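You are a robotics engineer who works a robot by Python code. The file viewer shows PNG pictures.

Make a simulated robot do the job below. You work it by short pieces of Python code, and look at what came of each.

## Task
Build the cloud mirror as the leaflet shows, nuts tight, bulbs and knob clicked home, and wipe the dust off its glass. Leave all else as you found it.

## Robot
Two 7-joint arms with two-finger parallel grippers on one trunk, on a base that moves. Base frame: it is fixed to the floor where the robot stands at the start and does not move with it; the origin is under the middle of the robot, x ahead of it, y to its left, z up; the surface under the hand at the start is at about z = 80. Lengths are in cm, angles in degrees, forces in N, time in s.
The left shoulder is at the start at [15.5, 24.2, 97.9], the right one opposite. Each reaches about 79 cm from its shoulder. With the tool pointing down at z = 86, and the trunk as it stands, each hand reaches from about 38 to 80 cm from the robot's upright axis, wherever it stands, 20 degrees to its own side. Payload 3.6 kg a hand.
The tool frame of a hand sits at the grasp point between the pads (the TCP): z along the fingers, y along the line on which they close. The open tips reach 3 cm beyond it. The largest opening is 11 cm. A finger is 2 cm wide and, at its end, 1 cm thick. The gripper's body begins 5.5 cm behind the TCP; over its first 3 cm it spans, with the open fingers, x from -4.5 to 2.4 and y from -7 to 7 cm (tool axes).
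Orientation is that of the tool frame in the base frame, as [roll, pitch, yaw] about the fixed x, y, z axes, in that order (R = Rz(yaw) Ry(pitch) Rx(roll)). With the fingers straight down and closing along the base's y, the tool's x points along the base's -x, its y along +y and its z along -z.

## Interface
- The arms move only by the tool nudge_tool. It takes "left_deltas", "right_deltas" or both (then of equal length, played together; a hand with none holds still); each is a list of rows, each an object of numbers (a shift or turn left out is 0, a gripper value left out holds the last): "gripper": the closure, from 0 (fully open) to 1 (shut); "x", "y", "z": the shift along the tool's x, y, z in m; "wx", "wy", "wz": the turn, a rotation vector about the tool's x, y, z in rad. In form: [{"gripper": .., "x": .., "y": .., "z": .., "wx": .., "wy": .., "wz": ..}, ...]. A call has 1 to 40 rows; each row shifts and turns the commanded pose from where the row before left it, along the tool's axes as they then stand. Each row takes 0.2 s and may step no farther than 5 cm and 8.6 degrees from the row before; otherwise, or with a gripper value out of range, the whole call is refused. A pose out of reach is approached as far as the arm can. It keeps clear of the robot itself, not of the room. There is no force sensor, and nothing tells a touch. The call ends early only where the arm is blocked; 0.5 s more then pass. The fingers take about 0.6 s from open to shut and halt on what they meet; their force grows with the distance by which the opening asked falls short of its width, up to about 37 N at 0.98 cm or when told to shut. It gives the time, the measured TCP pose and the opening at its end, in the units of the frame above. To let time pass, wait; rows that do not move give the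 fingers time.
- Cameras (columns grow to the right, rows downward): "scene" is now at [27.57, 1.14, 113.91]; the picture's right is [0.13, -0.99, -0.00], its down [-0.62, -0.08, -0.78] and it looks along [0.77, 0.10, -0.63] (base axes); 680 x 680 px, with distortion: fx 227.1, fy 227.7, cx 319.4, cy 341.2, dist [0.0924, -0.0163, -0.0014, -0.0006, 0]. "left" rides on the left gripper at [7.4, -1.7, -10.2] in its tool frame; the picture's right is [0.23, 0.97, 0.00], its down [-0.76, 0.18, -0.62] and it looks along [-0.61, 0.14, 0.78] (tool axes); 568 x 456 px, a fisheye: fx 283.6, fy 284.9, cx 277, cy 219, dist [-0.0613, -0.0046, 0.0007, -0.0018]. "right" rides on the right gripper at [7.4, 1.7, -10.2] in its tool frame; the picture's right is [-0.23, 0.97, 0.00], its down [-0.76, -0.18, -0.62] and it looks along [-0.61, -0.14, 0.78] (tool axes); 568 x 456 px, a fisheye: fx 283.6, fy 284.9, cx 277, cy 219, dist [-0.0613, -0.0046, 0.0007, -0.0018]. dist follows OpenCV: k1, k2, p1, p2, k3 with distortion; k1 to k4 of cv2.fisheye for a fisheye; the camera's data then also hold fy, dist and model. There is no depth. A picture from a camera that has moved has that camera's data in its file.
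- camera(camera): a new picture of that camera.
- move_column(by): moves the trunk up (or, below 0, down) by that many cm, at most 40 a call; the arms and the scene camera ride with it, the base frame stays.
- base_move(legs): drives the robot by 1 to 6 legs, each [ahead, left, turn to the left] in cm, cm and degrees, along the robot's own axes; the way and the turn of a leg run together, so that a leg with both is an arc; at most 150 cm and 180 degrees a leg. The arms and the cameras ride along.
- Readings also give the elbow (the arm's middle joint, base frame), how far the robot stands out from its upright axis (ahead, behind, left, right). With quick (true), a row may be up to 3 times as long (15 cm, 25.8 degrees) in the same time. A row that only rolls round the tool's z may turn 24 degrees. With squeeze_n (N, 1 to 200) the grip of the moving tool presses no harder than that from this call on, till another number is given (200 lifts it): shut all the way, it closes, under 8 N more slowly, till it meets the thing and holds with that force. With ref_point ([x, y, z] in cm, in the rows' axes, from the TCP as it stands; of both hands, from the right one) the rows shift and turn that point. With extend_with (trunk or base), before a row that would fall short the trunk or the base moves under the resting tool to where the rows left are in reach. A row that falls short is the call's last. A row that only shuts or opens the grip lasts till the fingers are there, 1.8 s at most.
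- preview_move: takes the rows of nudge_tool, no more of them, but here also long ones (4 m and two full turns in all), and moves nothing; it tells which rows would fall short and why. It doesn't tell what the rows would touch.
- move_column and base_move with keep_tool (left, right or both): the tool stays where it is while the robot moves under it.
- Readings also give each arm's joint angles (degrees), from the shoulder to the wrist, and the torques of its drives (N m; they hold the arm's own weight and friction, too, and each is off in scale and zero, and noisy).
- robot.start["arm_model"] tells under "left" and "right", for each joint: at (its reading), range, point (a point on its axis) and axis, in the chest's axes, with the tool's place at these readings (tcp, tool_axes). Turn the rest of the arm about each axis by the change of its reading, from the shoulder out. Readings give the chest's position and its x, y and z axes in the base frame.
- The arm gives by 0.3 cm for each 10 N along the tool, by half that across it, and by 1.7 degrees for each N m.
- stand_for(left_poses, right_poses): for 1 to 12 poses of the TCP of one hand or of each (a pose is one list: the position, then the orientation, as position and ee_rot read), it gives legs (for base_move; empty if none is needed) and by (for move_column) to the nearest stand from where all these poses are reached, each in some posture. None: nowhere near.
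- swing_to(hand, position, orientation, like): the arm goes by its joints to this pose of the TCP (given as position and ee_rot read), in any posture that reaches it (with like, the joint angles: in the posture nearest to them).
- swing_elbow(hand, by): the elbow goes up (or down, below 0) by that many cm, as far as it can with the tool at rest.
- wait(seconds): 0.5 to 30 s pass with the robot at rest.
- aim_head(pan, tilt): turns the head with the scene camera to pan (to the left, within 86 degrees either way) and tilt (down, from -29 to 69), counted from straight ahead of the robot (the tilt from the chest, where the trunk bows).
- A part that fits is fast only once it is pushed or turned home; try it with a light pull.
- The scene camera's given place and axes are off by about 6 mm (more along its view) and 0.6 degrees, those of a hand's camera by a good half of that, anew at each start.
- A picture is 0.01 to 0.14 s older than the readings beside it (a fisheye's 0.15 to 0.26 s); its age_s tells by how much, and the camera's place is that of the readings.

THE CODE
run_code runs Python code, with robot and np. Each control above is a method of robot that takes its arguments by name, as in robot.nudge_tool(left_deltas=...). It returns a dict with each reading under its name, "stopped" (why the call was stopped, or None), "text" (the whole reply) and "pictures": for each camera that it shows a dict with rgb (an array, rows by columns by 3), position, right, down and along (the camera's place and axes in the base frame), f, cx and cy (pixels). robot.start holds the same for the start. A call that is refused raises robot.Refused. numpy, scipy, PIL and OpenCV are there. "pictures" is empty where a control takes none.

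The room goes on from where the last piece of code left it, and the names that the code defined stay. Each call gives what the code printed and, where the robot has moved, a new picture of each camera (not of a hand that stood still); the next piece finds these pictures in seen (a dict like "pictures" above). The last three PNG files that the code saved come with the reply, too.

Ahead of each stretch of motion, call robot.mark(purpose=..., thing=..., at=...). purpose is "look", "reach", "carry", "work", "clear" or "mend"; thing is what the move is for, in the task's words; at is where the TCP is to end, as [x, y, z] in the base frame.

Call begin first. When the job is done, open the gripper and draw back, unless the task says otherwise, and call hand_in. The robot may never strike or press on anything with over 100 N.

Request:
begin()

```text
The code runs in /workdir/runs/start0.
clock: 0.0
left_position: [43.36, 19.62, 97.92]
left_ee_rot: [-180.0, 0.0, -179.8]
left_grip_width: 11.0
left_joint angles: [158.3, 49.3, -103.8, 122.8, 163.9, -113.7, 108.4]
left_joint torques: [7.75, -2.73, 3.85, -2.17, 0.01, -0.01, -0.05]
left_elbow: [31.53, 46.19, 113.55]
right_position: [38.56, -14.55, 102.01]
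right_ee_rot: [-180.0, -0.2, -180.0]
right_grip_width: 11.01
right_joint angles: [146.6, 40.5, -77.7, 122.6, -94.4, 128.8, -136.3]
right_joint torques: [9.47, -0.47, 5.85, -3.69, 0.11, -0.05, -0.03]
right_elbow: [36.54, -42.29, 112.87]
trunk travel left (down, up): [-10.0, 66.3]
robot x, y, heading: [0.3, 0.15, -0.2]
stands out: [48.7, 28.0, 52.8, 48.9]
chest position: [13.64, -0.0, 98.68]
chest axes: [[0.9254, 0.0, -0.379], [0.0, 1.0, 0.0], [0.379, 0.0, 0.9254]]
head pan, tilt: [7.2, 38.8]
at 0 s; pictures: scene, right, left
```

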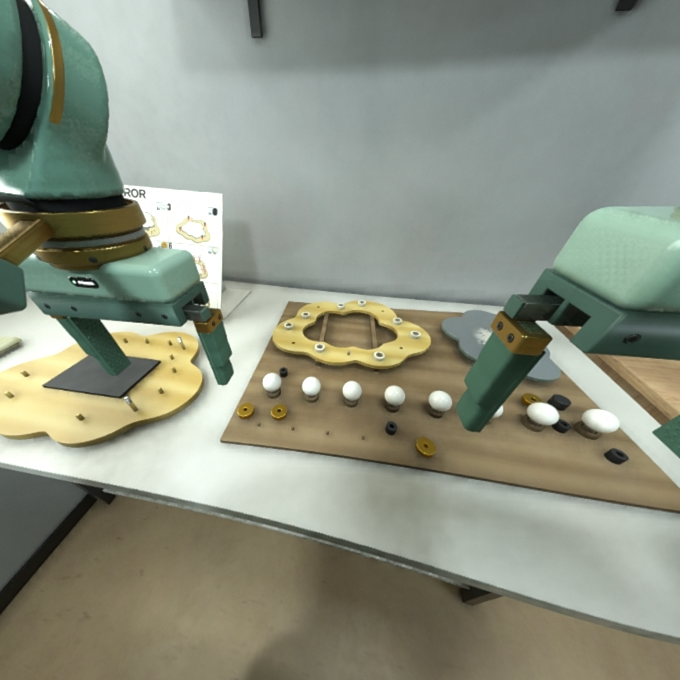

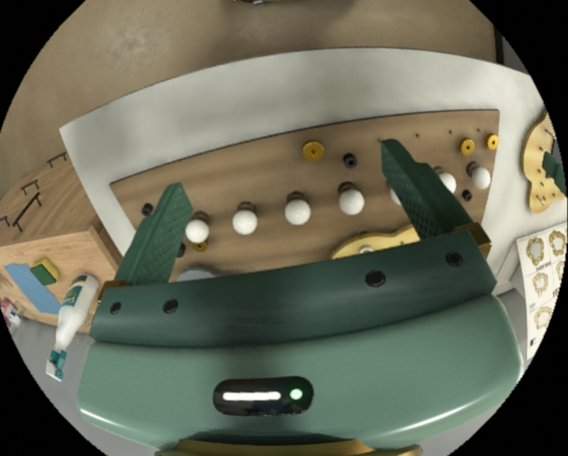

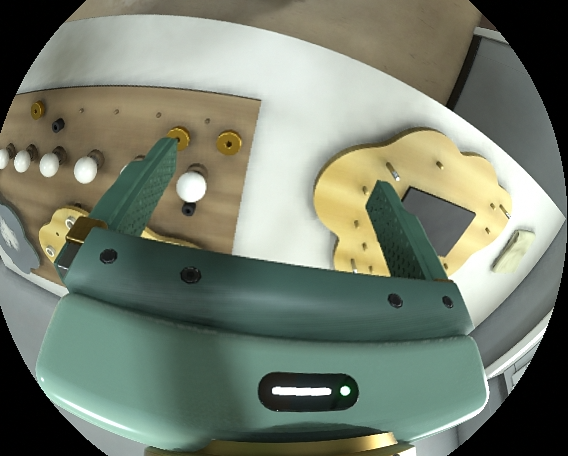

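```python
import os, json
from PIL import Image
print(os.getcwd(), os.listdir('.'))
s=robot.start
for k,v in s.items():
    if k not in ('pictures','text'): print(k, v)
for c,p in s['pictures'].items():
    print(c,{k:v for k,v in p.items() if k!='rgb'}, p['rgb'].shape)
def crop(p,box,sc,name):
    im=Image.fromarray(p['rgb'] if isinstance(p,dict) else p).crop(box)
    im=im.resize((int(im.width*sc),int(im.height*sc)),Image.BICUBIC); im.save(name)
crop(s['pictures']['scene'],(220,280,680,520),3,'a.png')
crop(s['pictures']['scene'],(0,170,260,470),4,'b.png')
```

```text
/workdir/runs/start0 ['now.json', '.link', '.new', '.mark', '.shown', 'printed.txt', 'pics']
stopped None
clock 0.0
left_position [43.36, 19.62, 97.92]
left_ee_rot [-180.0, 0.0, -179.8]
left_grip_width 11.0
left_joint angles [158.3, 49.3, -103.8, 122.8, 163.9, -113.7, 108.4]
left_joint torques [7.75, -2.73, 3.85, -2.17, 0.01, -0.01, -0.05]
left_elbow [31.53, 46.19, 113.55]
right_position [38.56, -14.55, 102.01]
right_ee_rot [-180.0, -0.2, -180.0]
right_grip_width 11.01
right_joint angles [146.6, 40.5, -77.7, 122.6, -94.4, 128.8, -136.3]
right_joint torques [9.47, -0.47, 5.85, -3.69, 0.11, -0.05, -0.03]
right_elbow [36.54, -42.29, 112.87]
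trunk travel left (down, up) [-10.0, 66.3]
robot x, y, heading [0.3, 0.15, -0.2]
stands out [48.7, 28.0, 52.8, 48.9]
chest position [13.64, -0.0, 98.68]
chest axes [[0.9254, 0.0, -0.379], [0.0, 1.0, 0.0], [0.379, 0.0, 0.9254]]
head pan, tilt [7.2, 38.8]
arm_model {'left': {'at': [158.33, 49.28, -103.77, 122.82, 163.86, -113.71, 108.35], 'range': [[-66.0, 170.0], [-23.0, 147.0], [-147.0, 147.0], [2.0, 144.0], [-164.0, 164.0], [-164.0, 164.0], [-172.0, 172.0]], 'point': [[1.92, 17.37, 0.01], [1.92, 24.17, 0.01], [4.17, 31.26, 5.68], [10.86, 45.97, 20.67], [14.84, 38.13, 24.69], [20.4, 19.66, 28.07], [22.48, 19.65, 22.98]], 'axis': [[0.0, -1.0, 0.0], [-0.9296, 0.0, 0.3686], [-0.2405, -0.7579, -0.6065], [0.8364, 0.1553, -0.5256], [-0.2835, 0.9433, -0.1726], [-0.9505, 0.2721, 0.1504], [-0.3796, 0.0008, 0.9252]], 'slides': [False, False, False, False, False, False, False], 'tcp': [27.61, 19.64, 10.49], 'tool_axes': [[-0.9252, -0.0012, -0.3796], [-0.0008, 1.0, -0.0012], [0.3796, -0.0008, -0.9252]]}, 'right': {'at': [146.59, 40.49, -77.66, 122.59, -94.45, 128.76, -136.28], 'range': [[-66.0, 170.0], [-23.0, 147.0], [-147.0, 147.0], [2.0, 144.0], [-164.0, 164.0], [-164.0, 164.0], [-172.0, 172.0]], 'point': [[1.92, -17.37, 0.01], [1.92, -24.17, 0.01], [5.84, -30.25, 5.95], [15.47, -42.26, 21.71], [16.01, -33.7, 26.16], [14.41, -14.59, 30.14], [16.49, -14.59, 25.05]], 'axis': [[0.0, -1.0, 0.0], [0.8352, 0.0, -0.55], [0.4183, -0.6493, 0.6352], [-0.8922, -0.1625, 0.4214], [-0.0818, 0.9757, 0.2032], [-0.3645, 0.6257, -0.6897], [0.3786, -0.0002, -0.9256]], 'slides': [False, False, False, False, False, False, False], 'tcp': [21.61, -14.6, 12.56], 'tool_axes': [[-0.9256, 0.0001, -0.3786], [0.0001, 1.0, -0.0002], [0.3786, -0.0002, -0.9256]]}}
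scene {'position': array([ 27.57,   1.14, 113.91]), 'right': array([ 1.252e-01, -9.921e-01, -1.000e-04]), 'down': array([-0.6218, -0.0784, -0.7793]), 'along': array([ 0.7731,  0.0976, -0.6267]), 'f': 227.1, 'cx': 319.4, 'cy': 341.2, 'fy': 227.7, 'dist': array([ 0.0924, -0.0163, -0.0014, -0.0006,  0.    ]), 'model': 'radial', 'age_s': 0.086} (680, 680, 3)
right {'position': array([ 31.2 , -12.83, 112.14]), 'right': array([ 2.273e-01,  9.738e-01, -4.000e-04]), 'down': array([ 0.7628, -0.1777,  0.6218]), 'along': array([ 0.6054, -0.1416, -0.7832]), 'f': 283.6, 'cx': 277.0, 'cy': 219.0, 'fy': 284.9, 'dist': array([-0.0613, -0.0046,  0.0007, -0.0018]), 'model': 'fisheye', 'age_s': 0.227} (456, 568, 3)
left {'position': array([ 35.84,  17.87, 107.9 ]), 'right': array([-0.2275,  0.9738, -0.0012]), 'down': array([0.7613, 0.1787, 0.6233]), 'along': array([ 0.6072,  0.141 , -0.782 ]), 'f': 283.6, 'cx': 277.0, 'cy': 219.0, 'fy': 284.9, 'dist': array([-0.0613, -0.0046,  0.0007, -0.0018]), 'model': 'fisheye', 'age_s': 0.185} (456, 568, 3)
at 0 s; pictures: a.png, b.png
```

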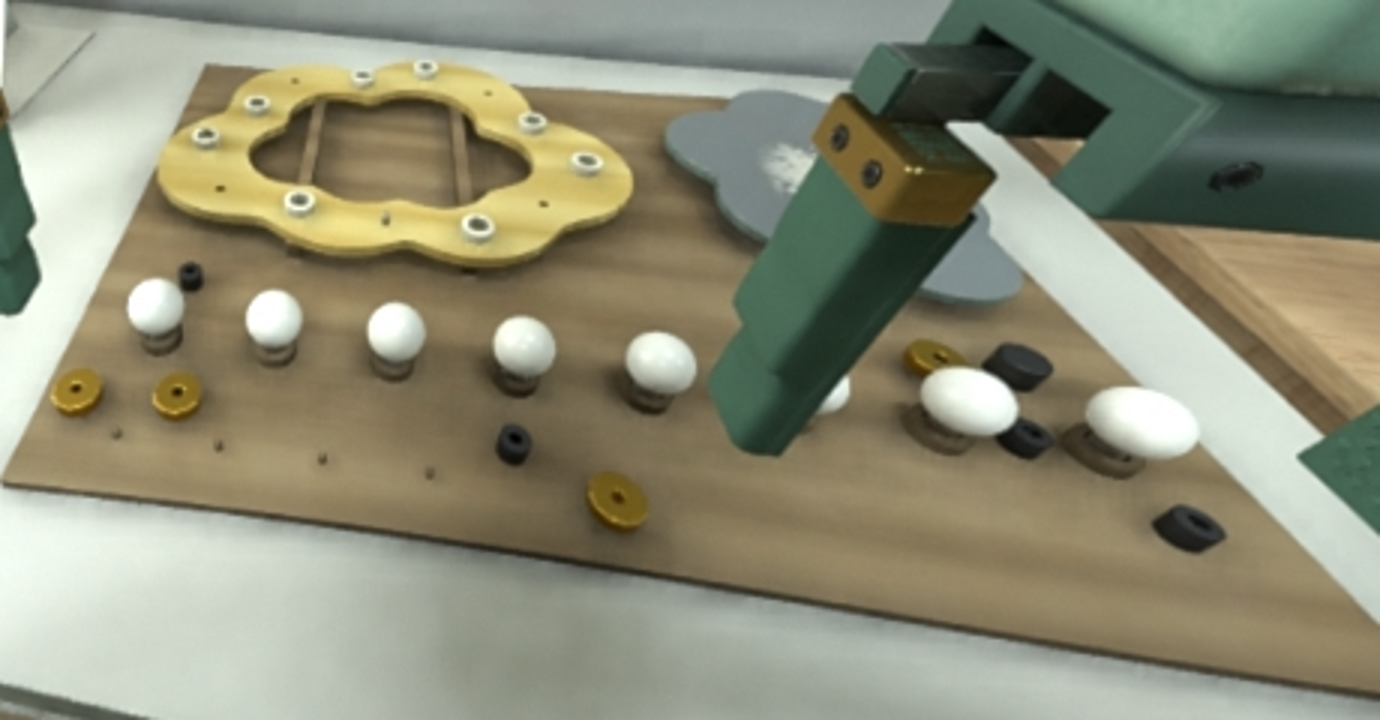

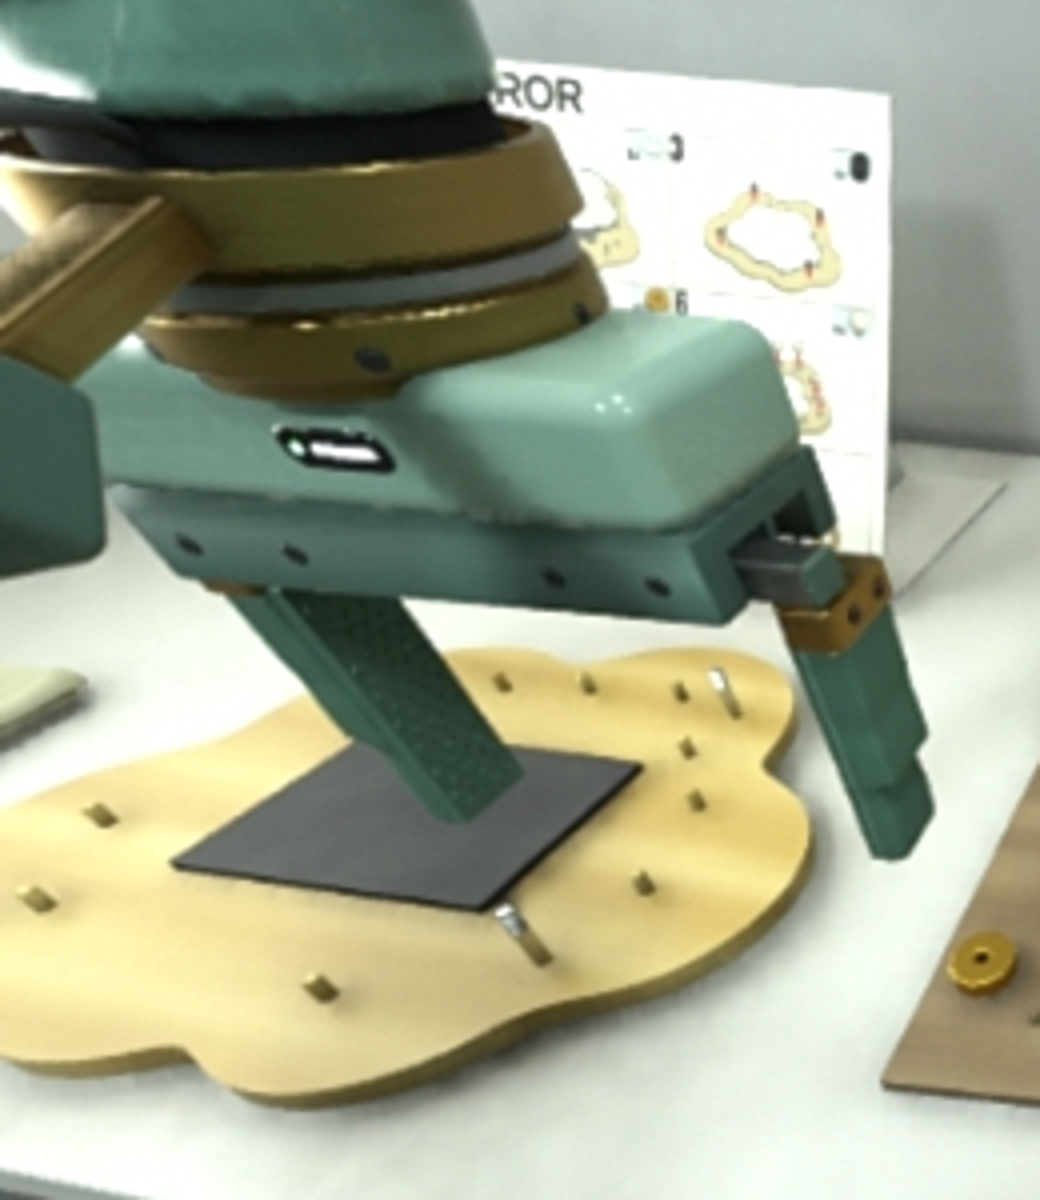

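```python
lib = r'''
import numpy as np, cv2
from PIL import Image, ImageDraw
from scipy.spatial.transform import Rotation as Rot
from scipy.optimize import least_squares
def Kof(p): return np.array([[p['f'],0,p['cx']],[0,p.get('fy',p['f']),p['cy']],[0,0,1.]])
def Rcam(p):
    R=np.array([p['right'],p['down'],p['along']],float).T
    u,s,vt=np.linalg.svd(R); return u@vt
def proj(p,P):
    P=np.atleast_2d(np.array(P,float)); Q=(P-np.array(p['position']))@Rcam(p)
    d=np.array(p['dist'],float)
    if p['model']=='fisheye':
        r=np.hypot(Q[:,0],Q[:,1]); th=np.arctan2(r,Q[:,2])
        td=th*(1+d[0]*th**2+d[1]*th**4+d[2]*th**6+d[3]*th**8)
        s=td/np.maximum(r,1e-9); x=Q[:,0]*s; y=Q[:,1]*s
    else:
        a=Q[:,0]/Q[:,2]; b=Q[:,1]/Q[:,2]; r2=a*a+b*b
        k=1+d[0]*r2+d[1]*r2**2+d[4]*r2**3
        x=a*k+2*d[2]*a*b+d[3]*(r2+2*a*a); y=b*k+d[2]*(r2+2*b*b)+2*d[3]*a*b
    return np.stack([p['f']*x+p['cx'],p.get('fy',p['f'])*y+p['cy']],1)
def ray(p,uv):
    uv=np.atleast_2d(np.array(uv,float)); d=np.array(p['dist'],float)
    x=(uv[:,0]-p['cx'])/p['f']; y=(uv[:,1]-p['cy'])/p.get('fy',p['f'])
    if p['model']=='fisheye':
        td=np.hypot(x,y); th=td.copy()
        for i in range(20):
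            f=th*(1+d[0]*th**2+d[1]*th**4+d[2]*th**6+d[3]*th**8)-td
            df=1+3*d[0]*th**2+5*d[1]*th**4+7*d[2]*th**6+9*d[3]*th**8
            th=th-f/df
        s=np.sin(th)/np.maximum(td,1e-9); Q=np.stack([x*s,y*s,np.cos(th)],1)
    else:
        a=x.copy(); b=y.copy()
        for i in range(60):
            r2=a*a+b*b; k=1+d[0]*r2+d[1]*r2**2+d[4]*r2**3
            a=(x-(2*d[2]*a*b+d[3]*(r2+2*a*a)))/k; b=(y-(d[2]*(r2+2*b*b)+2*d[3]*a*b))/k
        Q=np.stack([a,b,np.ones_like(a)],1); Q/=np.linalg.norm(Q,axis=1)[:,None]
    return Q@Rcam(p).T
def onz(p,uv,z):
    r=ray(p,uv); o=np.array(p['position']); t=(z-o[2])/r[:,2]
    return o+r*t[:,None]
def tri(obs):
    A=np.zeros((3,3)); b=np.zeros(3)
    for p,uv in obs:
        r=ray(p,uv)[0]; M=np.eye(3)-np.outer(r,r); A+=M; b+=M@np.array(p['position'])
    X=np.linalg.solve(A,b)
    return X,[np.round(proj(p,X)[0]-np.array(uv),1) for p,uv in obs]
def crop(p,box,sc,name=None,grid=0,pts=None):
    im=Image.fromarray(p['rgb'] if isinstance(p,dict) else p).crop(box)
    im=im.resize((int(im.width*sc),int(im.height*sc)),Image.BICUBIC)
    dr=ImageDraw.Draw(im)
    if grid:
        for u in range(-(-box[0]//grid)*grid,box[2],grid):
            X=(u-box[0]+.5)*sc; dr.line([X,0,X,8],fill=(255,0,0)); dr.text((X+2,8),str(u),fill=(255,0,0))
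            for v in range(-(-box[1]//grid)*grid,box[3],grid):
                Y=(v-box[1]+.5)*sc; dr.point([(X,Y),(X+1,Y),(X-1,Y),(X,Y+1),(X,Y-1)],fill=(255,0,0))
        for v in range(-(-box[1]//grid)*grid,box[3],grid):
            Y=(v-box[1]+.5)*sc; dr.line([0,Y,8,Y],fill=(255,0,0)); dr.text((10,Y-5),str(v),fill=(255,0,0))
    if pts is not None:
        for u,v in np.atleast_2d(pts):
            X=(u-box[0]+.5)*sc; Y=(v-box[1]+.5)*sc; dr.ellipse([X-1.5,Y-1.5,X+1.5,Y+1.5],fill=(255,0,255))
    if name: im.save(name)
    return im
def ortho(p,xr,yr,z,ppc=20,name=None,grid=5,pts=None):
    # top view: up = +x, left = +y
    xs=xr[1]-(np.arange(int((xr[1]-xr[0])*ppc))+.5)/ppc; ys=yr[1]-(np.arange(int((yr[1]-yr[0])*ppc))+.5)/ppc
    X,Y=np.meshgrid(xs,ys,indexing='ij'); P=np.stack([X.ravel(),Y.ravel(),np.full(X.size,z)],1)
    uv=proj(p,P).astype(np.float32).reshape(X.shape+(2,))
    a=cv2.remap(p['rgb'],uv[...,0],uv[...,1],cv2.INTER_CUBIC)
    im=Image.fromarray(a); dr=ImageDraw.Draw(im)
    if grid:
        gx=np.arange(np.ceil(xr[0]/grid)*grid,xr[1],grid); gy=np.arange(np.ceil(yr[0]/grid)*grid,yr[1],grid)
        for x in gx:
            v=(xr[1]-x)*ppc; dr.text((2,v-5),'%g'%x,fill=(255,0,0))
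            for y in gy:
                u=(yr[1]-y)*ppc; dr.line([u-2,v,u+2,v],fill=(255,0,0)); dr.line([u,v-2,u,v+2],fill=(255,0,0))
        for y in gy: dr.text(((yr[1]-y)*ppc-5,2),'%g'%y,fill=(255,0,0))
    if pts is not None:
        for q in np.atleast_2d(pts):
            u=(yr[1]-q[1])*ppc; v=(xr[1]-q[0])*ppc; dr.ellipse([u-1.5,v-1.5,u+1.5,v+1.5],fill=(255,0,255))
    if name: im.save(name)
    return im
def RE(e): return Rot.from_euler('xyz',e,degrees=True).as_matrix()
def ER(R): return Rot.from_matrix(R).as_euler('xyz',degrees=True)
'''
open('lib.py','w').write(lib); exec(lib)
P0=robot.start['pictures']
ortho(P0['scene'],(30,90),(-50,65),80,12,'a.png')
ortho(P0['left'],(25,85),(-10,70),80,14,'b.png')
ortho(P0['right'],(25,85),(-55,45),80,12,'c.png')
print(open('now.json').read()[:600]); print(os.listdir('pics'))
```

```text
{"scene": "pics/001_scene", "right": "pics/001_right", "left": "pics/001_left"}
['001_scene.png', '001_right.png', '000_scene.png', '000_left.json', '001_right.json', '000_left.png', '000_scene.json', '000_right.png', '001_left.png', '001_left.json', '001_scene.json', '000_right.json']
at 0 s; pictures: a.png, b.png, c.png
```

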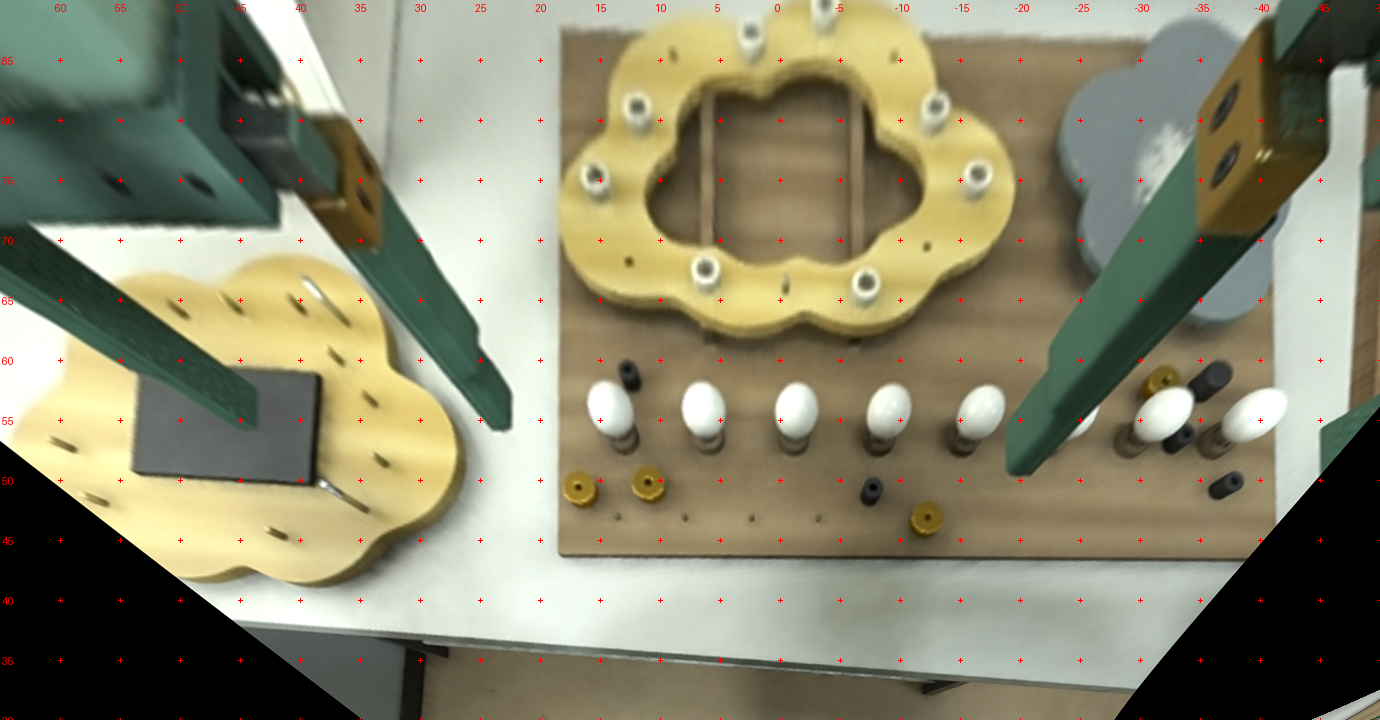

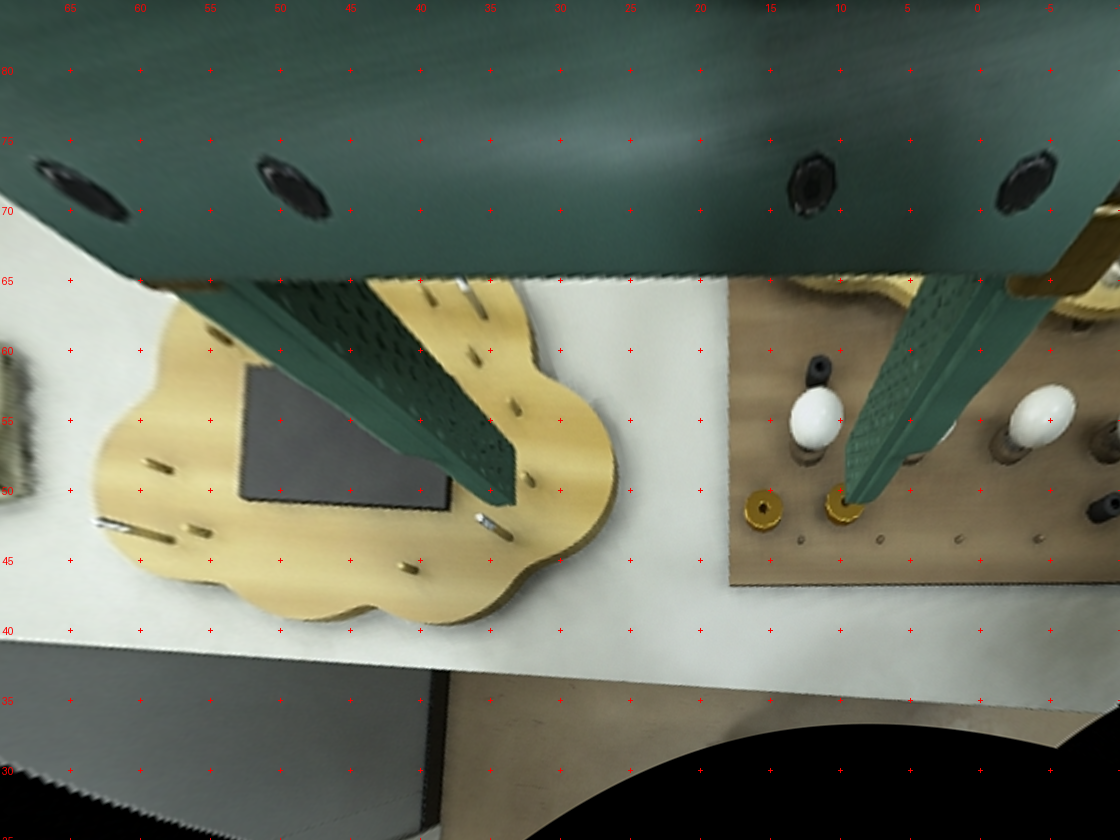

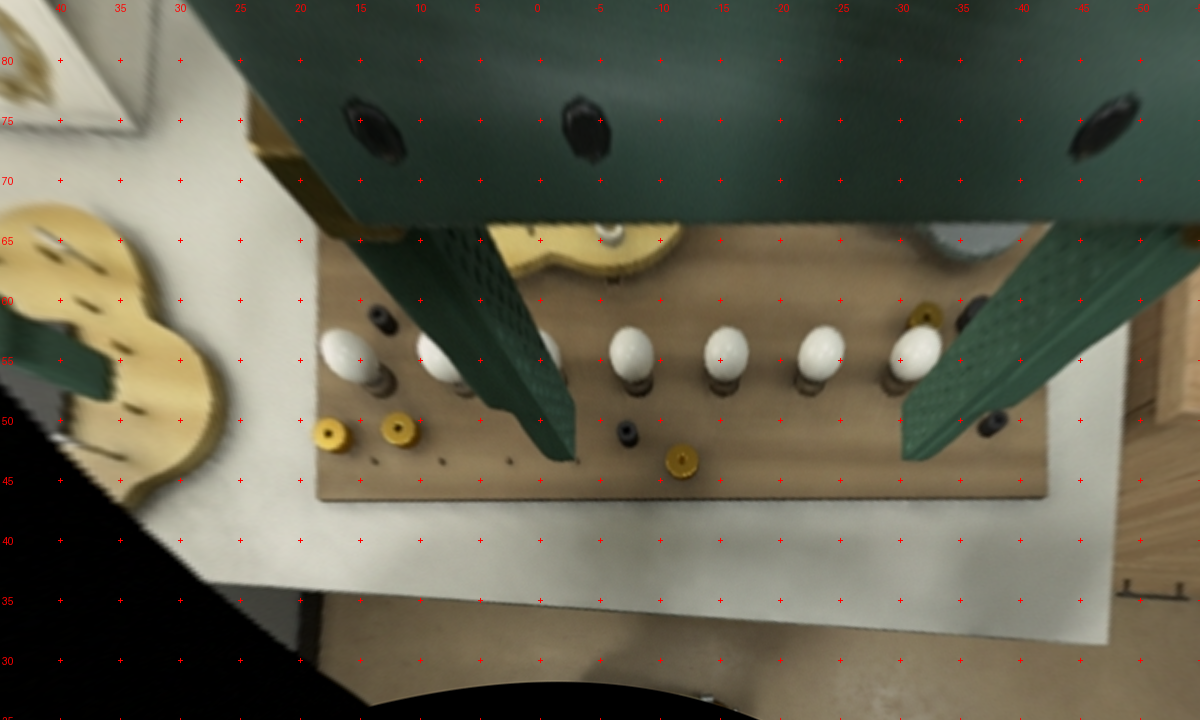

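```python
crop(P0['right'],(478,200,568,400),5,'a.png',grid=10)
crop(P0['scene'],(420,290,640,480),5,'b.png',grid=10)
crop(P0['left'],(0,90,250,310),5,'c.png',grid=10)
```

```text
at 0 s; pictures: a.png, b.png, c.png
```

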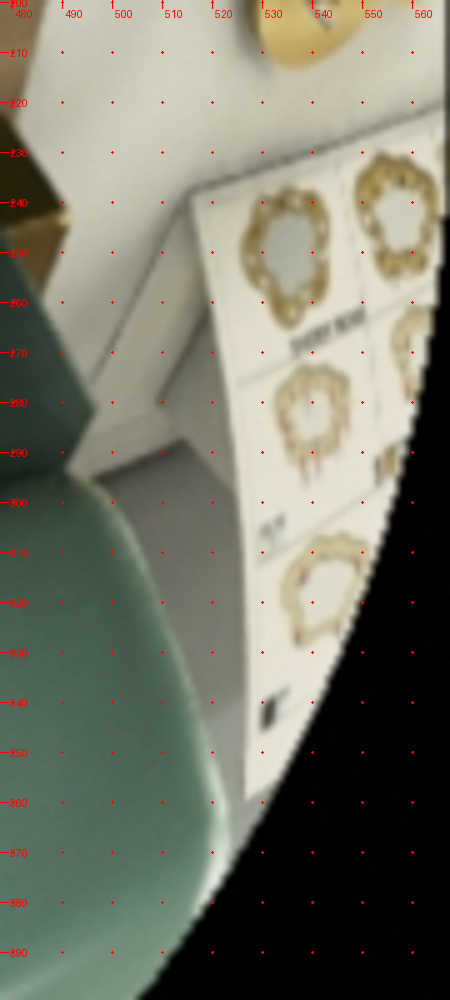

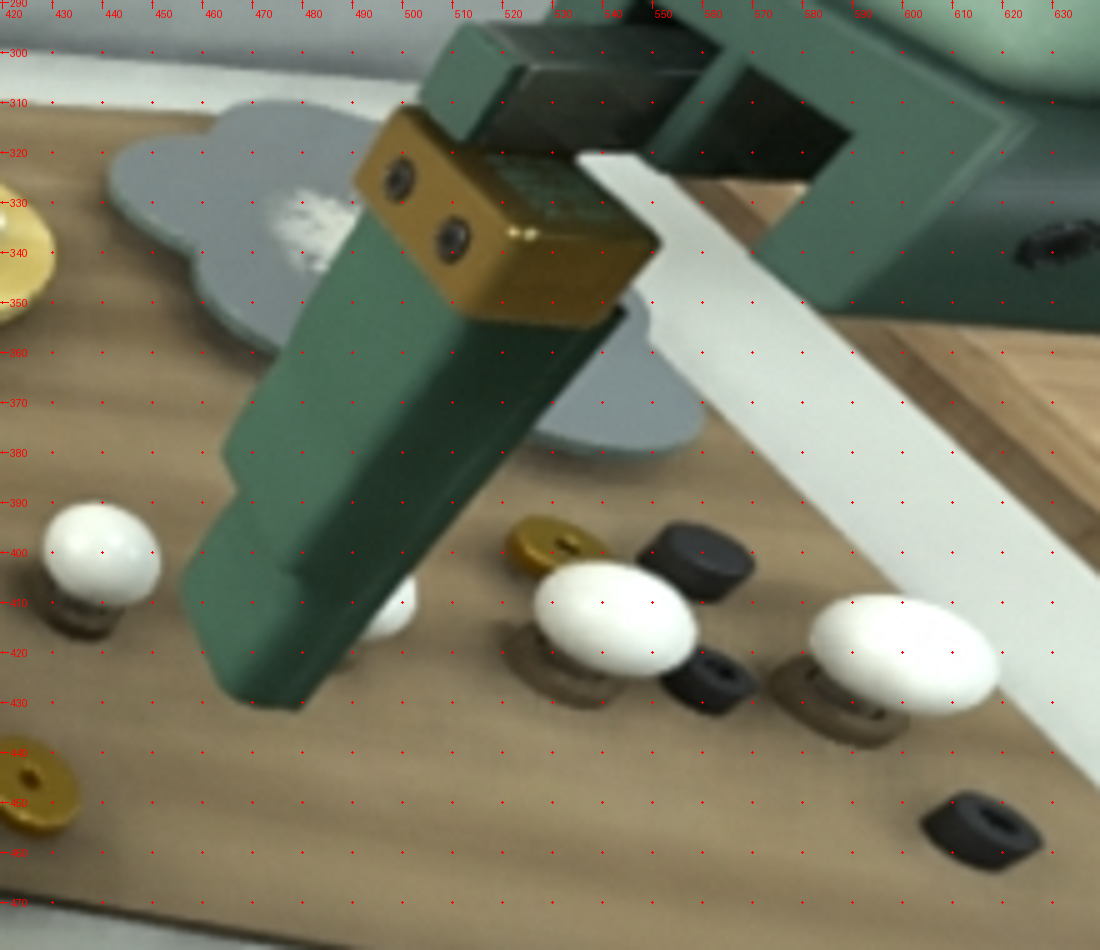

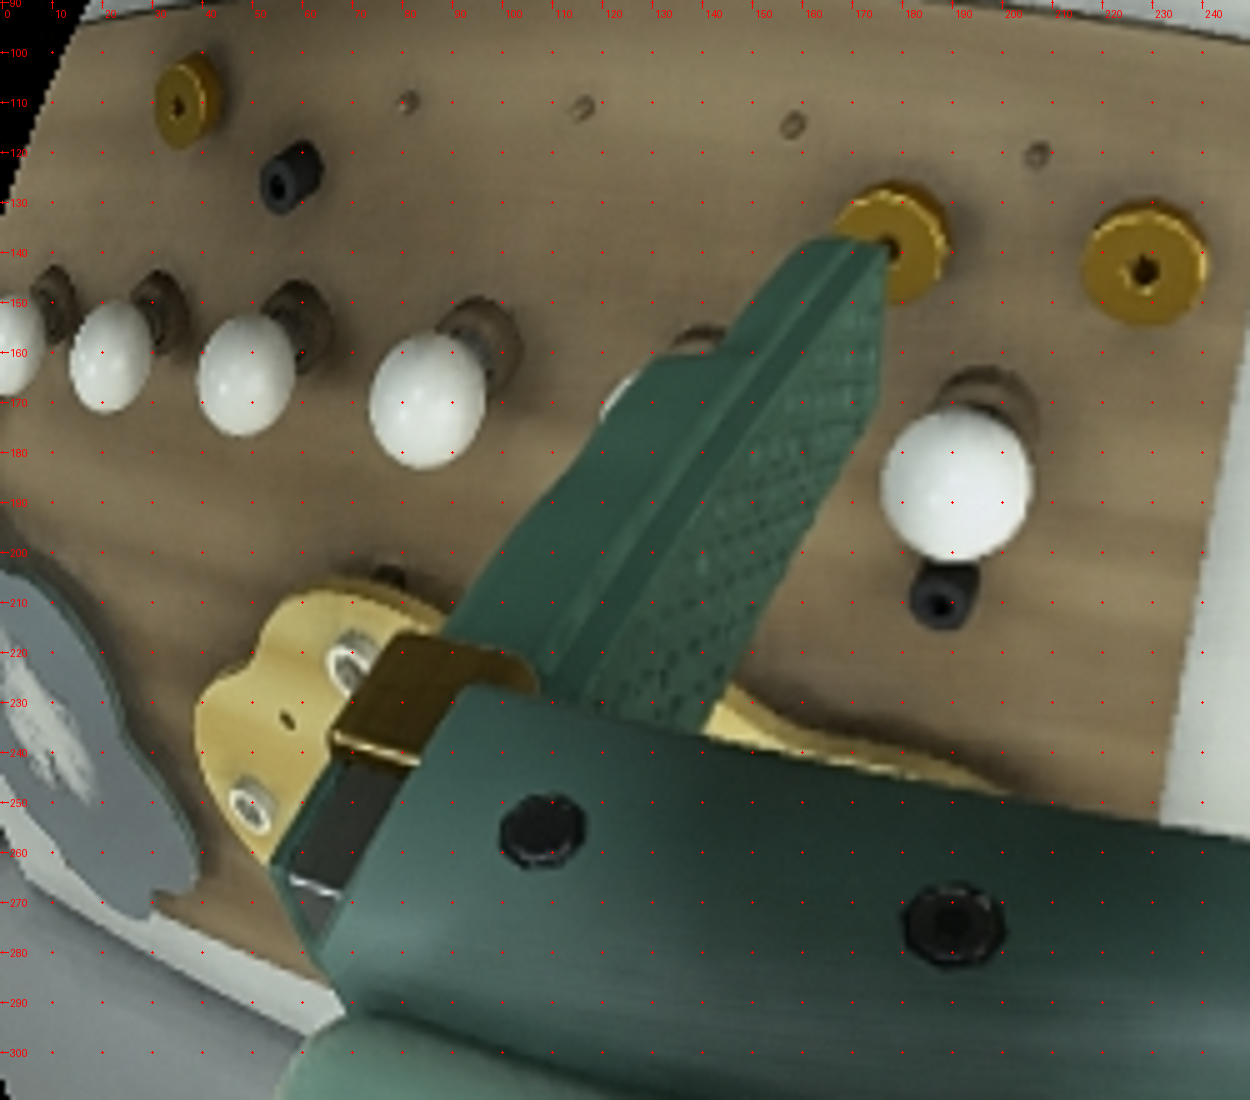

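```python
lib2 = r'''
from scipy.spatial.transform import Slerp
CMD={}; LAST={}; HIST=[]
def setcmd(r,hands=('left','right')):
    for h in hands: CMD[h]=[np.array(r[h+'_position'],float),RE(r[h+'_ee_rot'])]
def deltas(start,poses):
    p,R=start; rows=[]
    for q in poses:
        P,Q=np.array(q[0],float),q[1]; g=q[2] if len(q)>2 else None
        d=R.T@(P-p)/100; w=Rot.from_matrix(R.T@Q).as_rotvec()
        row=dict(x=float(d[0]),y=float(d[1]),z=float(d[2]),wx=float(w[0]),wy=float(w[1]),wz=float(w[2]))
        if g is not None: row['gripper']=float(np.clip(g,0,1))
        rows.append(row); p,R=P,Q
    return rows
def G(w): return float(np.clip(1-w/11.0,0,1))
def path(start,wps,v=4.0,w=7.5,blend=3.0,ease=True,n=None):
    """wps: list of (pos,R[,grip closure]); rounded corners, eased ends; gives poses per row"""
    pts=[(np.array(start[0],float),start[1],start[2] if len(start)>2 else None)]
    for q in wps: pts.append((np.array(q[0],float),q[1] if q[1] is not None else pts[-1][1],q[2] if len(q)>2 else None))
    L=[0]
    for a,b in zip(pts[:-1],pts[1:]):
        ang=np.degrees(Rot.from_matrix(a[1].T@b[1]).magnitude())
        L.append(L[-1]+max(np.linalg.norm(b[0]-a[0])/v,ang/w,1e-3))
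    L=np.array(L); T=L[-1]
    sl=Slerp(L,Rot.from_matrix([q[1] for q in pts])); PP=np.array([q[0] for q in pts])
    def pos(s):
        for i in range(1,len(L)-1):
            b=min(blend/v,(L[i]-L[i-1])/2,(L[i+1]-L[i])/2)
            if abs(s-L[i])<b:
                f=lambda t: np.array([np.interp(t,L,PP[:,k]) for k in range(3)])
                t=(s-L[i]+b)/(2*b); return (1-t)**2*f(L[i]-b)+2*t*(1-t)*PP[i]+t*t*f(L[i]+b)
        return np.array([np.interp(s,L,PP[:,k]) for k in range(3)])
    N=max(1,int(np.ceil(T+(1.2 if ease and T>1 else 0)-1e-6))) if n is None else n
    wt=np.ones(N)
    if ease and N>=3:
        wt[0]=.55; wt[-1]=.4
        if N>=6: wt[-2]=.85
    S=np.minimum(np.cumsum(wt)/wt.sum()*T,T)
    gi=[(L[i],q[2]) for i,q in enumerate(pts) if q[2] is not None]
    out=[]
    for s in S:
        g=None
        if gi:
            if len(pts)>0 and pts[0][2] is not None: g=float(np.interp(s,[a for a,b in gi],[b for a,b in gi]))
            else:
                nx=[b for a,b in gi if a>=s-1e-9]; g=nx[0] if nx else None
        out.append((pos(s),sl(s).as_matrix(),g))
    return out
def show(r,hands=('left','right')):
    print('t',r['clock'],'stopped',r['stopped'])
    for h in hands:
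        print(h,r[h+'_position'],r[h+'_ee_rot'],'w',r[h+'_grip_width'],'q',r[h+'_joint angles'],'cmd-meas',np.round(CMD[h][0]-np.array(r[h+'_position']),2),np.round(np.degrees(Rot.from_matrix(CMD[h][1]@RE(r[h+'_ee_rot']).T).as_rotvec()),1))
def run(left=None,right=None,quiet=False,**kw):
    a={}; n=max(len(left or []),len(right or []))
    for h,ps in (('left',left),('right',right)):
        if ps:
            rows=deltas(CMD[h],ps); rows+=[{'x':0.0}]*(n-len(rows)); a[h+'_deltas']=rows
    r=robot.nudge_tool(**a,**kw)
    for h,ps in (('left',left),('right',right)):
        if ps: CMD[h]=[np.array(ps[-1][0],float),ps[-1][1]]
    LAST.clear(); LAST.update(r); HIST.append({k:v for k,v in r.items() if k!='pictures'})
    hs=[h for h,ps in (('left',left),('right',right)) if ps]
    if not quiet or r['stopped']: show(r,hs)
    if r['stopped']: print(r['text']); setcmd(r,hs)
    return r
def prev(left=None,right=None):
    a={}; n=max(len(left or []),len(right or []))
    for h,ps in (('left',left),('right',right)):
        if ps:
            rows=deltas(CMD[h],ps); rows+=[{'x':0.0}]*(n-len(rows)); a[h+'_deltas']=rows
    r=robot.preview_move(**a); return r['text']
def Rz(a): return Rot.from_euler('z',a,degrees=True).as_matrix()
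def Ry(a): return Rot.from_euler('y',a,degrees=True).as_matrix()
def Rx(a): return Rot.from_euler('x',a,degrees=True).as_matrix()
RD=np.diag([-1.,1,-1])
def down(yaw=0,tilt=0): return Rz(yaw)@Ry(-tilt)@RD   # tilt>0: fingers lean ahead
'''
open('lib2.py','w').write(lib2); exec(lib2)
setcmd(robot.start)
print(tri([(P0['scene'],(222.3,193.5)),(P0['right'],(526.5,359.5))]))
print(onz(P0['right'],[(516,238)],80))
print(down(0,50)[:,2])
ps=path(CMD['left'],[([52,44,101],down(5,55))])
print(len(ps)); print(prev(left=ps))
```

```text
(array([ 85.94478852,  30.185396  , 106.26337931]), [array([0., 0.]), array([0., 0.])])
[[73.90972358 33.57835298 80.        ]]
[ 0.76604444  0.         -0.64278761]
9
every row is in reach
at 0 s; pictures: scene
```

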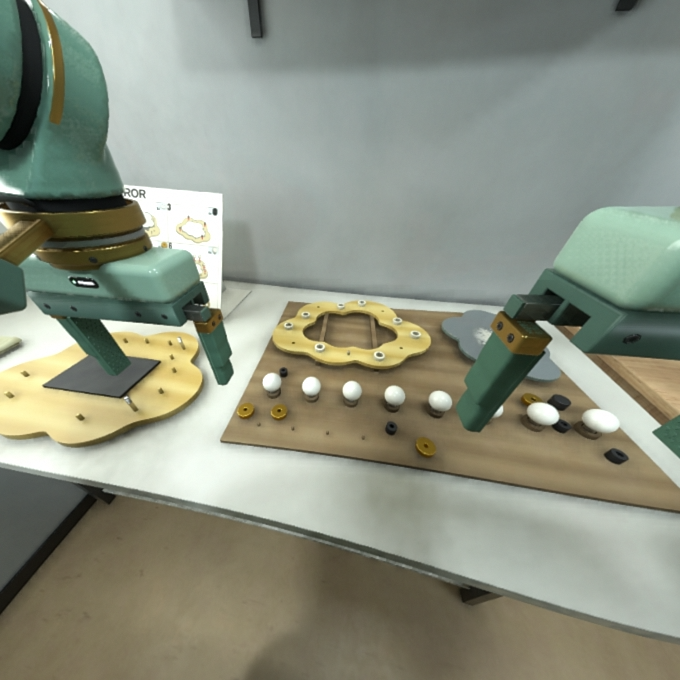

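```python
tgt=[61,49,102]
ps=path(CMD['left'],[(tgt,down(0,52))])
print(prev(left=ps))
robot.mark(purpose='look',thing='leaflet',at=tgt)
r=run(left=ps)
r2=robot.aim_head(pan=30,tilt=38)
L1=robot.camera(camera='left')['pictures']['left']; S1=robot.camera(camera='scene')['pictures']['scene']
im=Image.fromarray(L1['rgb']).rotate(180).resize((568*2,456*2),Image.BICUBIC); im.save('a.png')
```

```text
every row is in reach
t 3.1 stopped None
left [61.07, 49.01, 101.85] [179.7, 52.1, 179.6] w 11.0 q [134.4, 84.3, -85.1, 102.0, 104.0, -78.7, 41.3] cmd-meas [-0.07 -0.01  0.15] [-0.2  0.1  0.2]
at 4 s; pictures: scene, left, a.png
```

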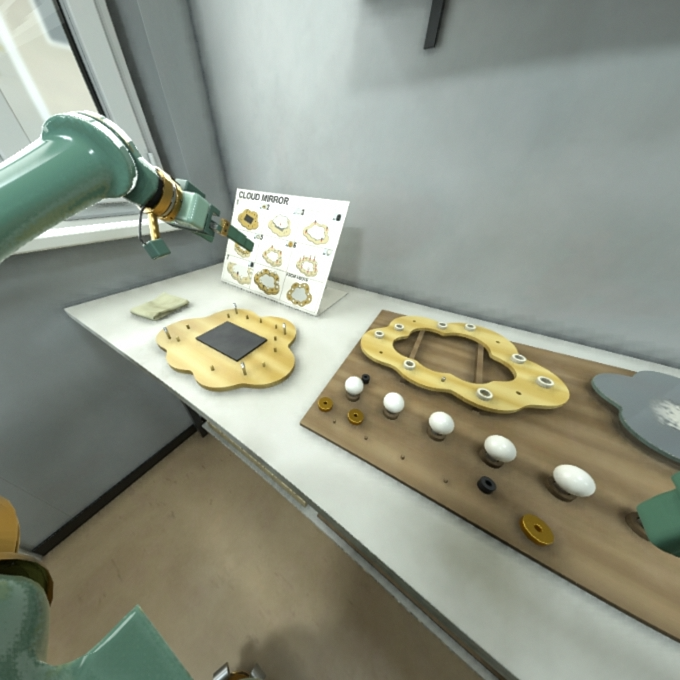

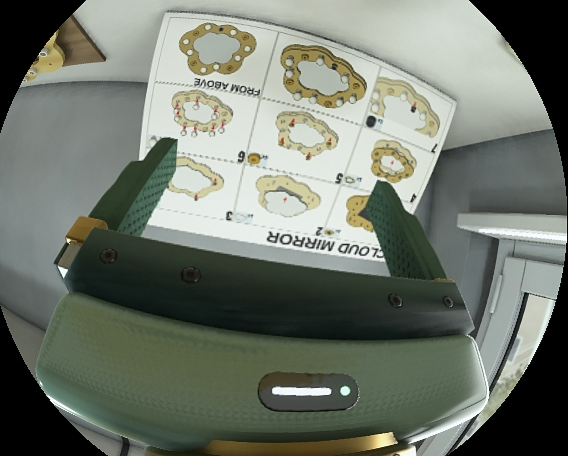

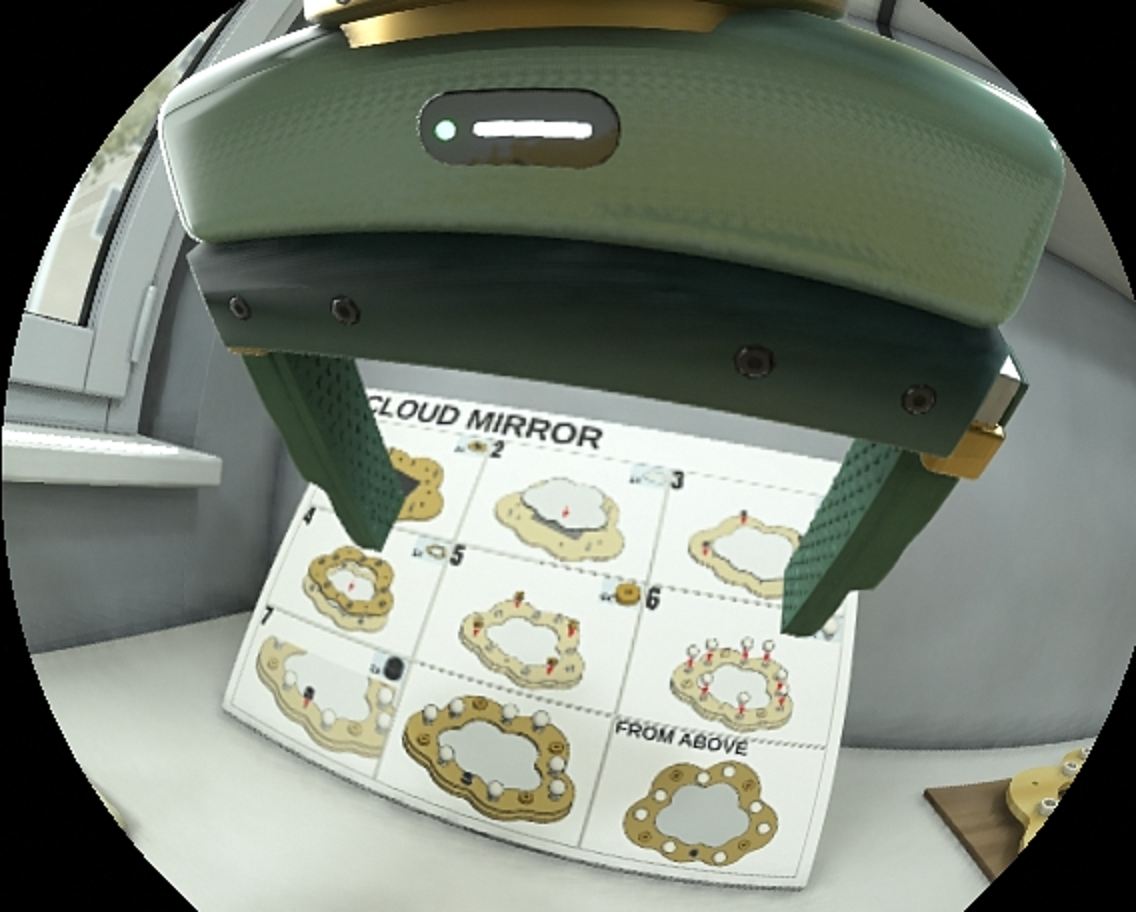

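```python
def avgpic(c,n=6):
    ps=[robot.camera(camera=c)['pictures'][c] for i in range(n)]
    p=dict(ps[-1]); p['rgb']=np.clip(np.mean([q['rgb'].astype(float) for q in ps],0)+.5,0,255).astype(np.uint8); return p
L1=avgpic('left'); S1=avgpic('scene')
BL,e1=tri([(S1,(221,280)),(L1,(457,101))]); BR,e2=tri([(S1,(316.5,315.5)),(L1,(165,11))])
TR,e3=tri([(S1,(349.5,201)),(P0['right'],(526.5,359.5))])
print(BL,e1,BR,e2,TR,e3)
def rect(p,O,U,V,W,H):
    a,b=np.meshgrid((np.arange(W)+.5)/W,1-(np.arange(H)+.5)/H)
    P=O+a.reshape(-1,1)*U+b.reshape(-1,1)*V
    uv=proj(p,P).astype(np.float32).reshape(H,W,2)
    return Image.fromarray(cv2.remap(p['rgb'],uv[...,0],uv[...,1],cv2.INTER_LANCZOS4))
rect(L1,BL,BR-BL,TR-BR,1400,1100).save('a.png')
rect(S1,BL,BR-BL,TR-BR,900,700).save('b.png')
crop(S1,(120,280,320,400),7,'c.png',grid=10)
```

```text
[77.23130423 75.03097907 79.90651873] [array([-0.2,  0.4]), array([-0.5,  0.7])] [74.00953586 33.09338939 80.13263954] [array([ 0.1, -0.1]), array([ 0.1, -0.3])] [ 87.38606614  31.35230244 105.95500175] [array([ 0.2, -0.8]), array([-0. , -0.6])]
at 4 s; pictures: a.png, b.png, c.png
```

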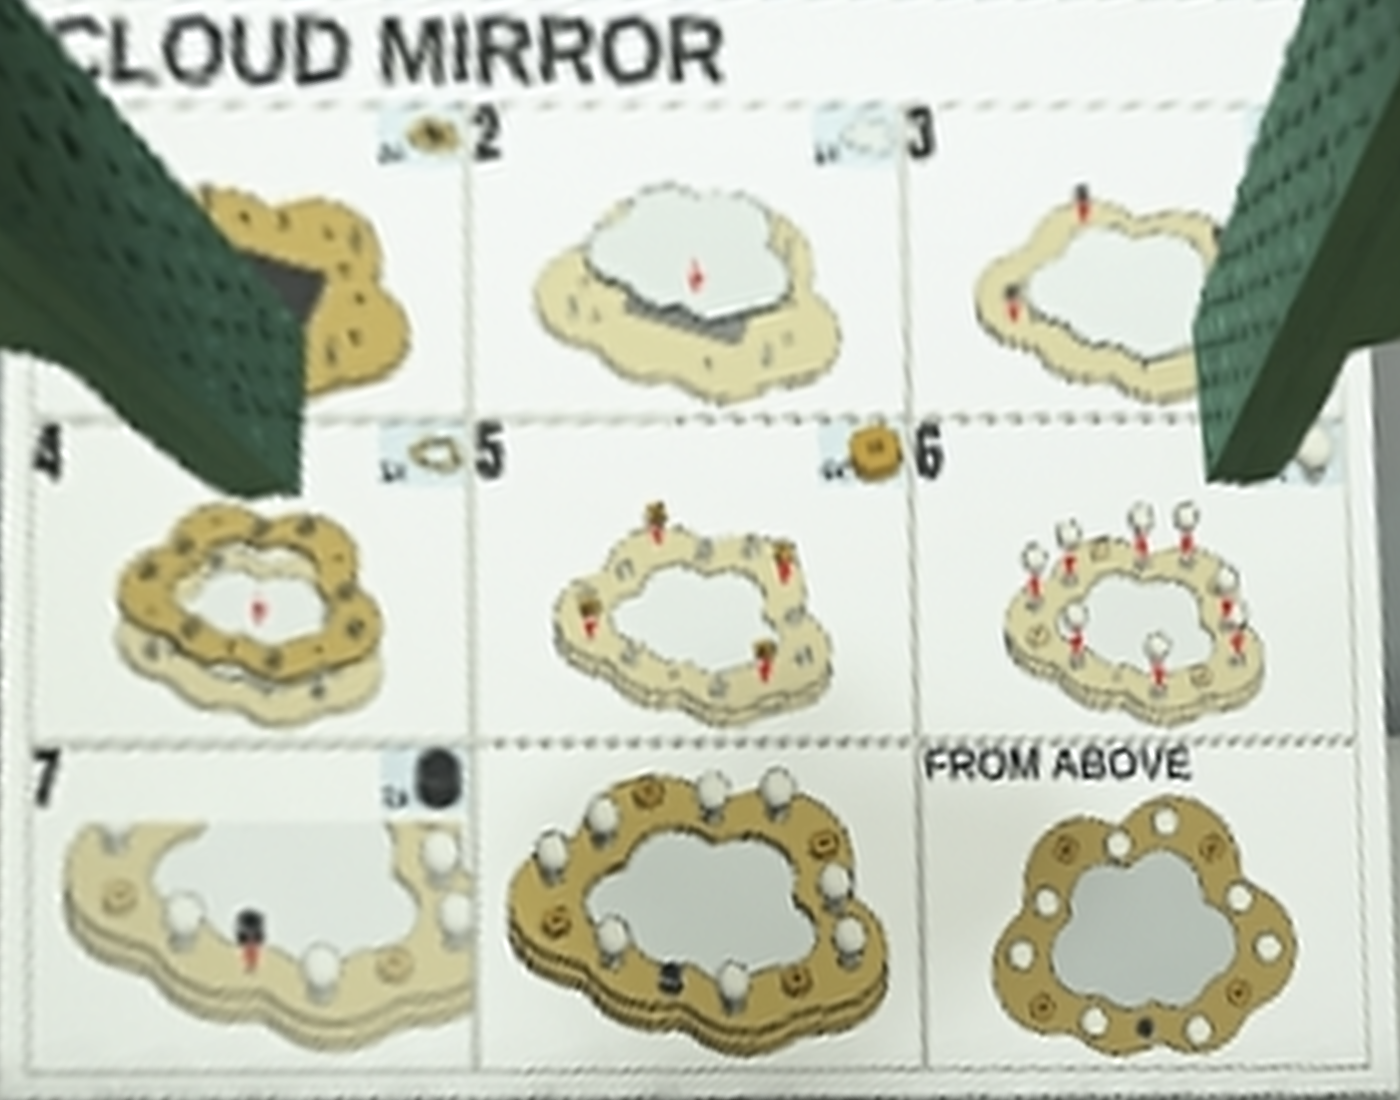

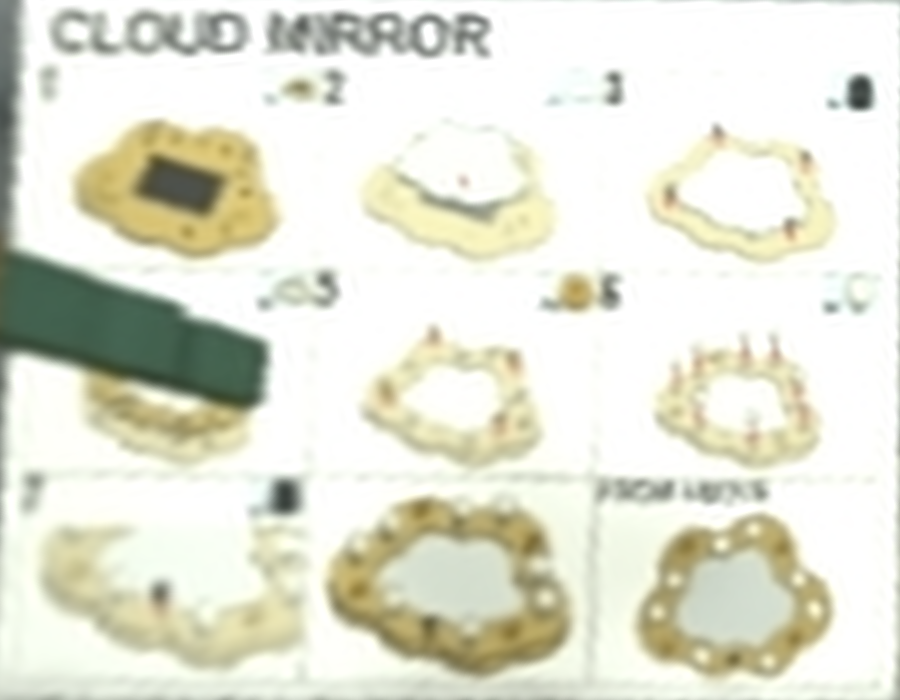

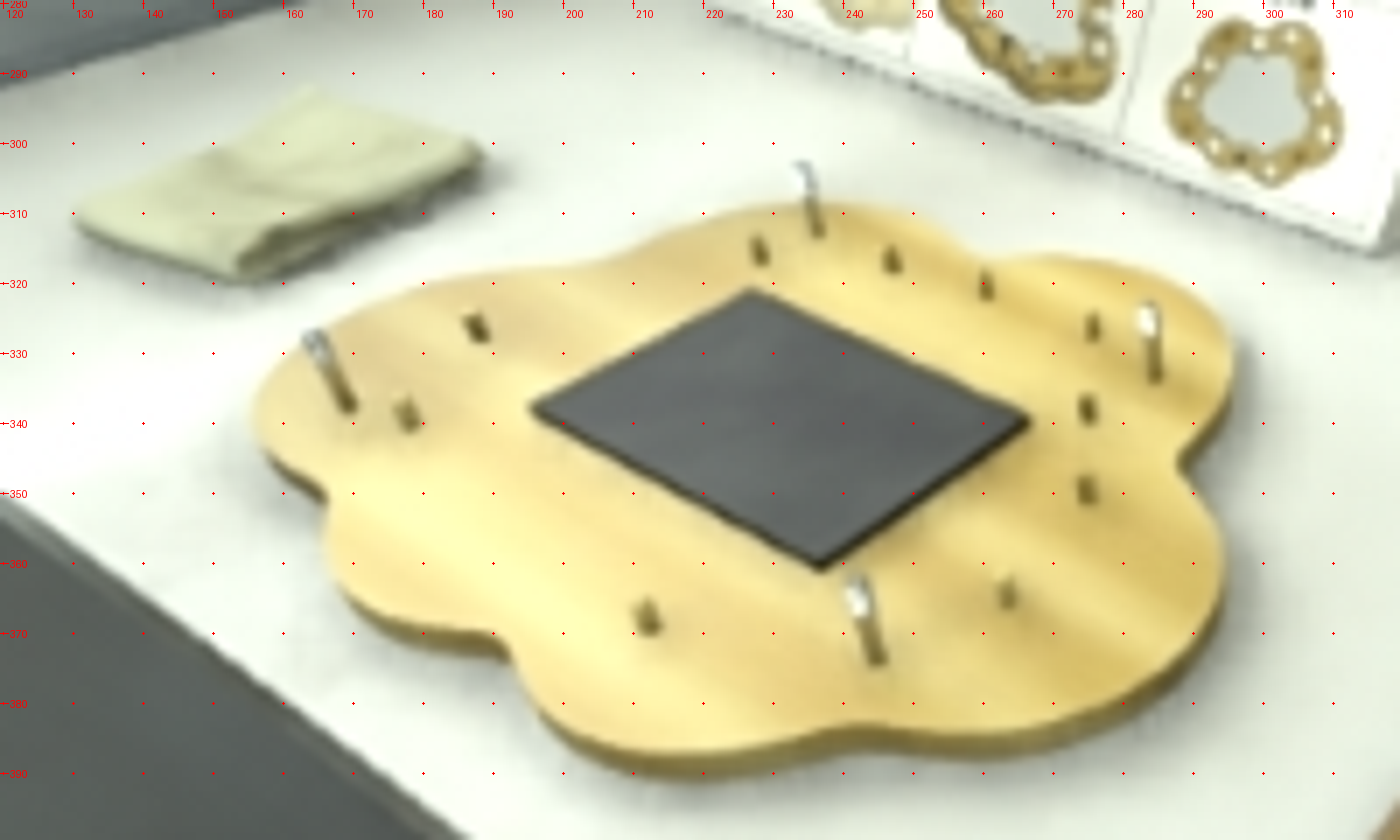

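```python
crop(P0['right'],(0,140,230,400),5,'a.png',grid=10)
crop(P0['left'],(300,120,550,300),5.5,'b.png',grid=10)
crop(S1,(350,300,680,480),4.2,'c.png',grid=10)
```

```text
at 4 s; pictures: a.png, b.png, c.png
```

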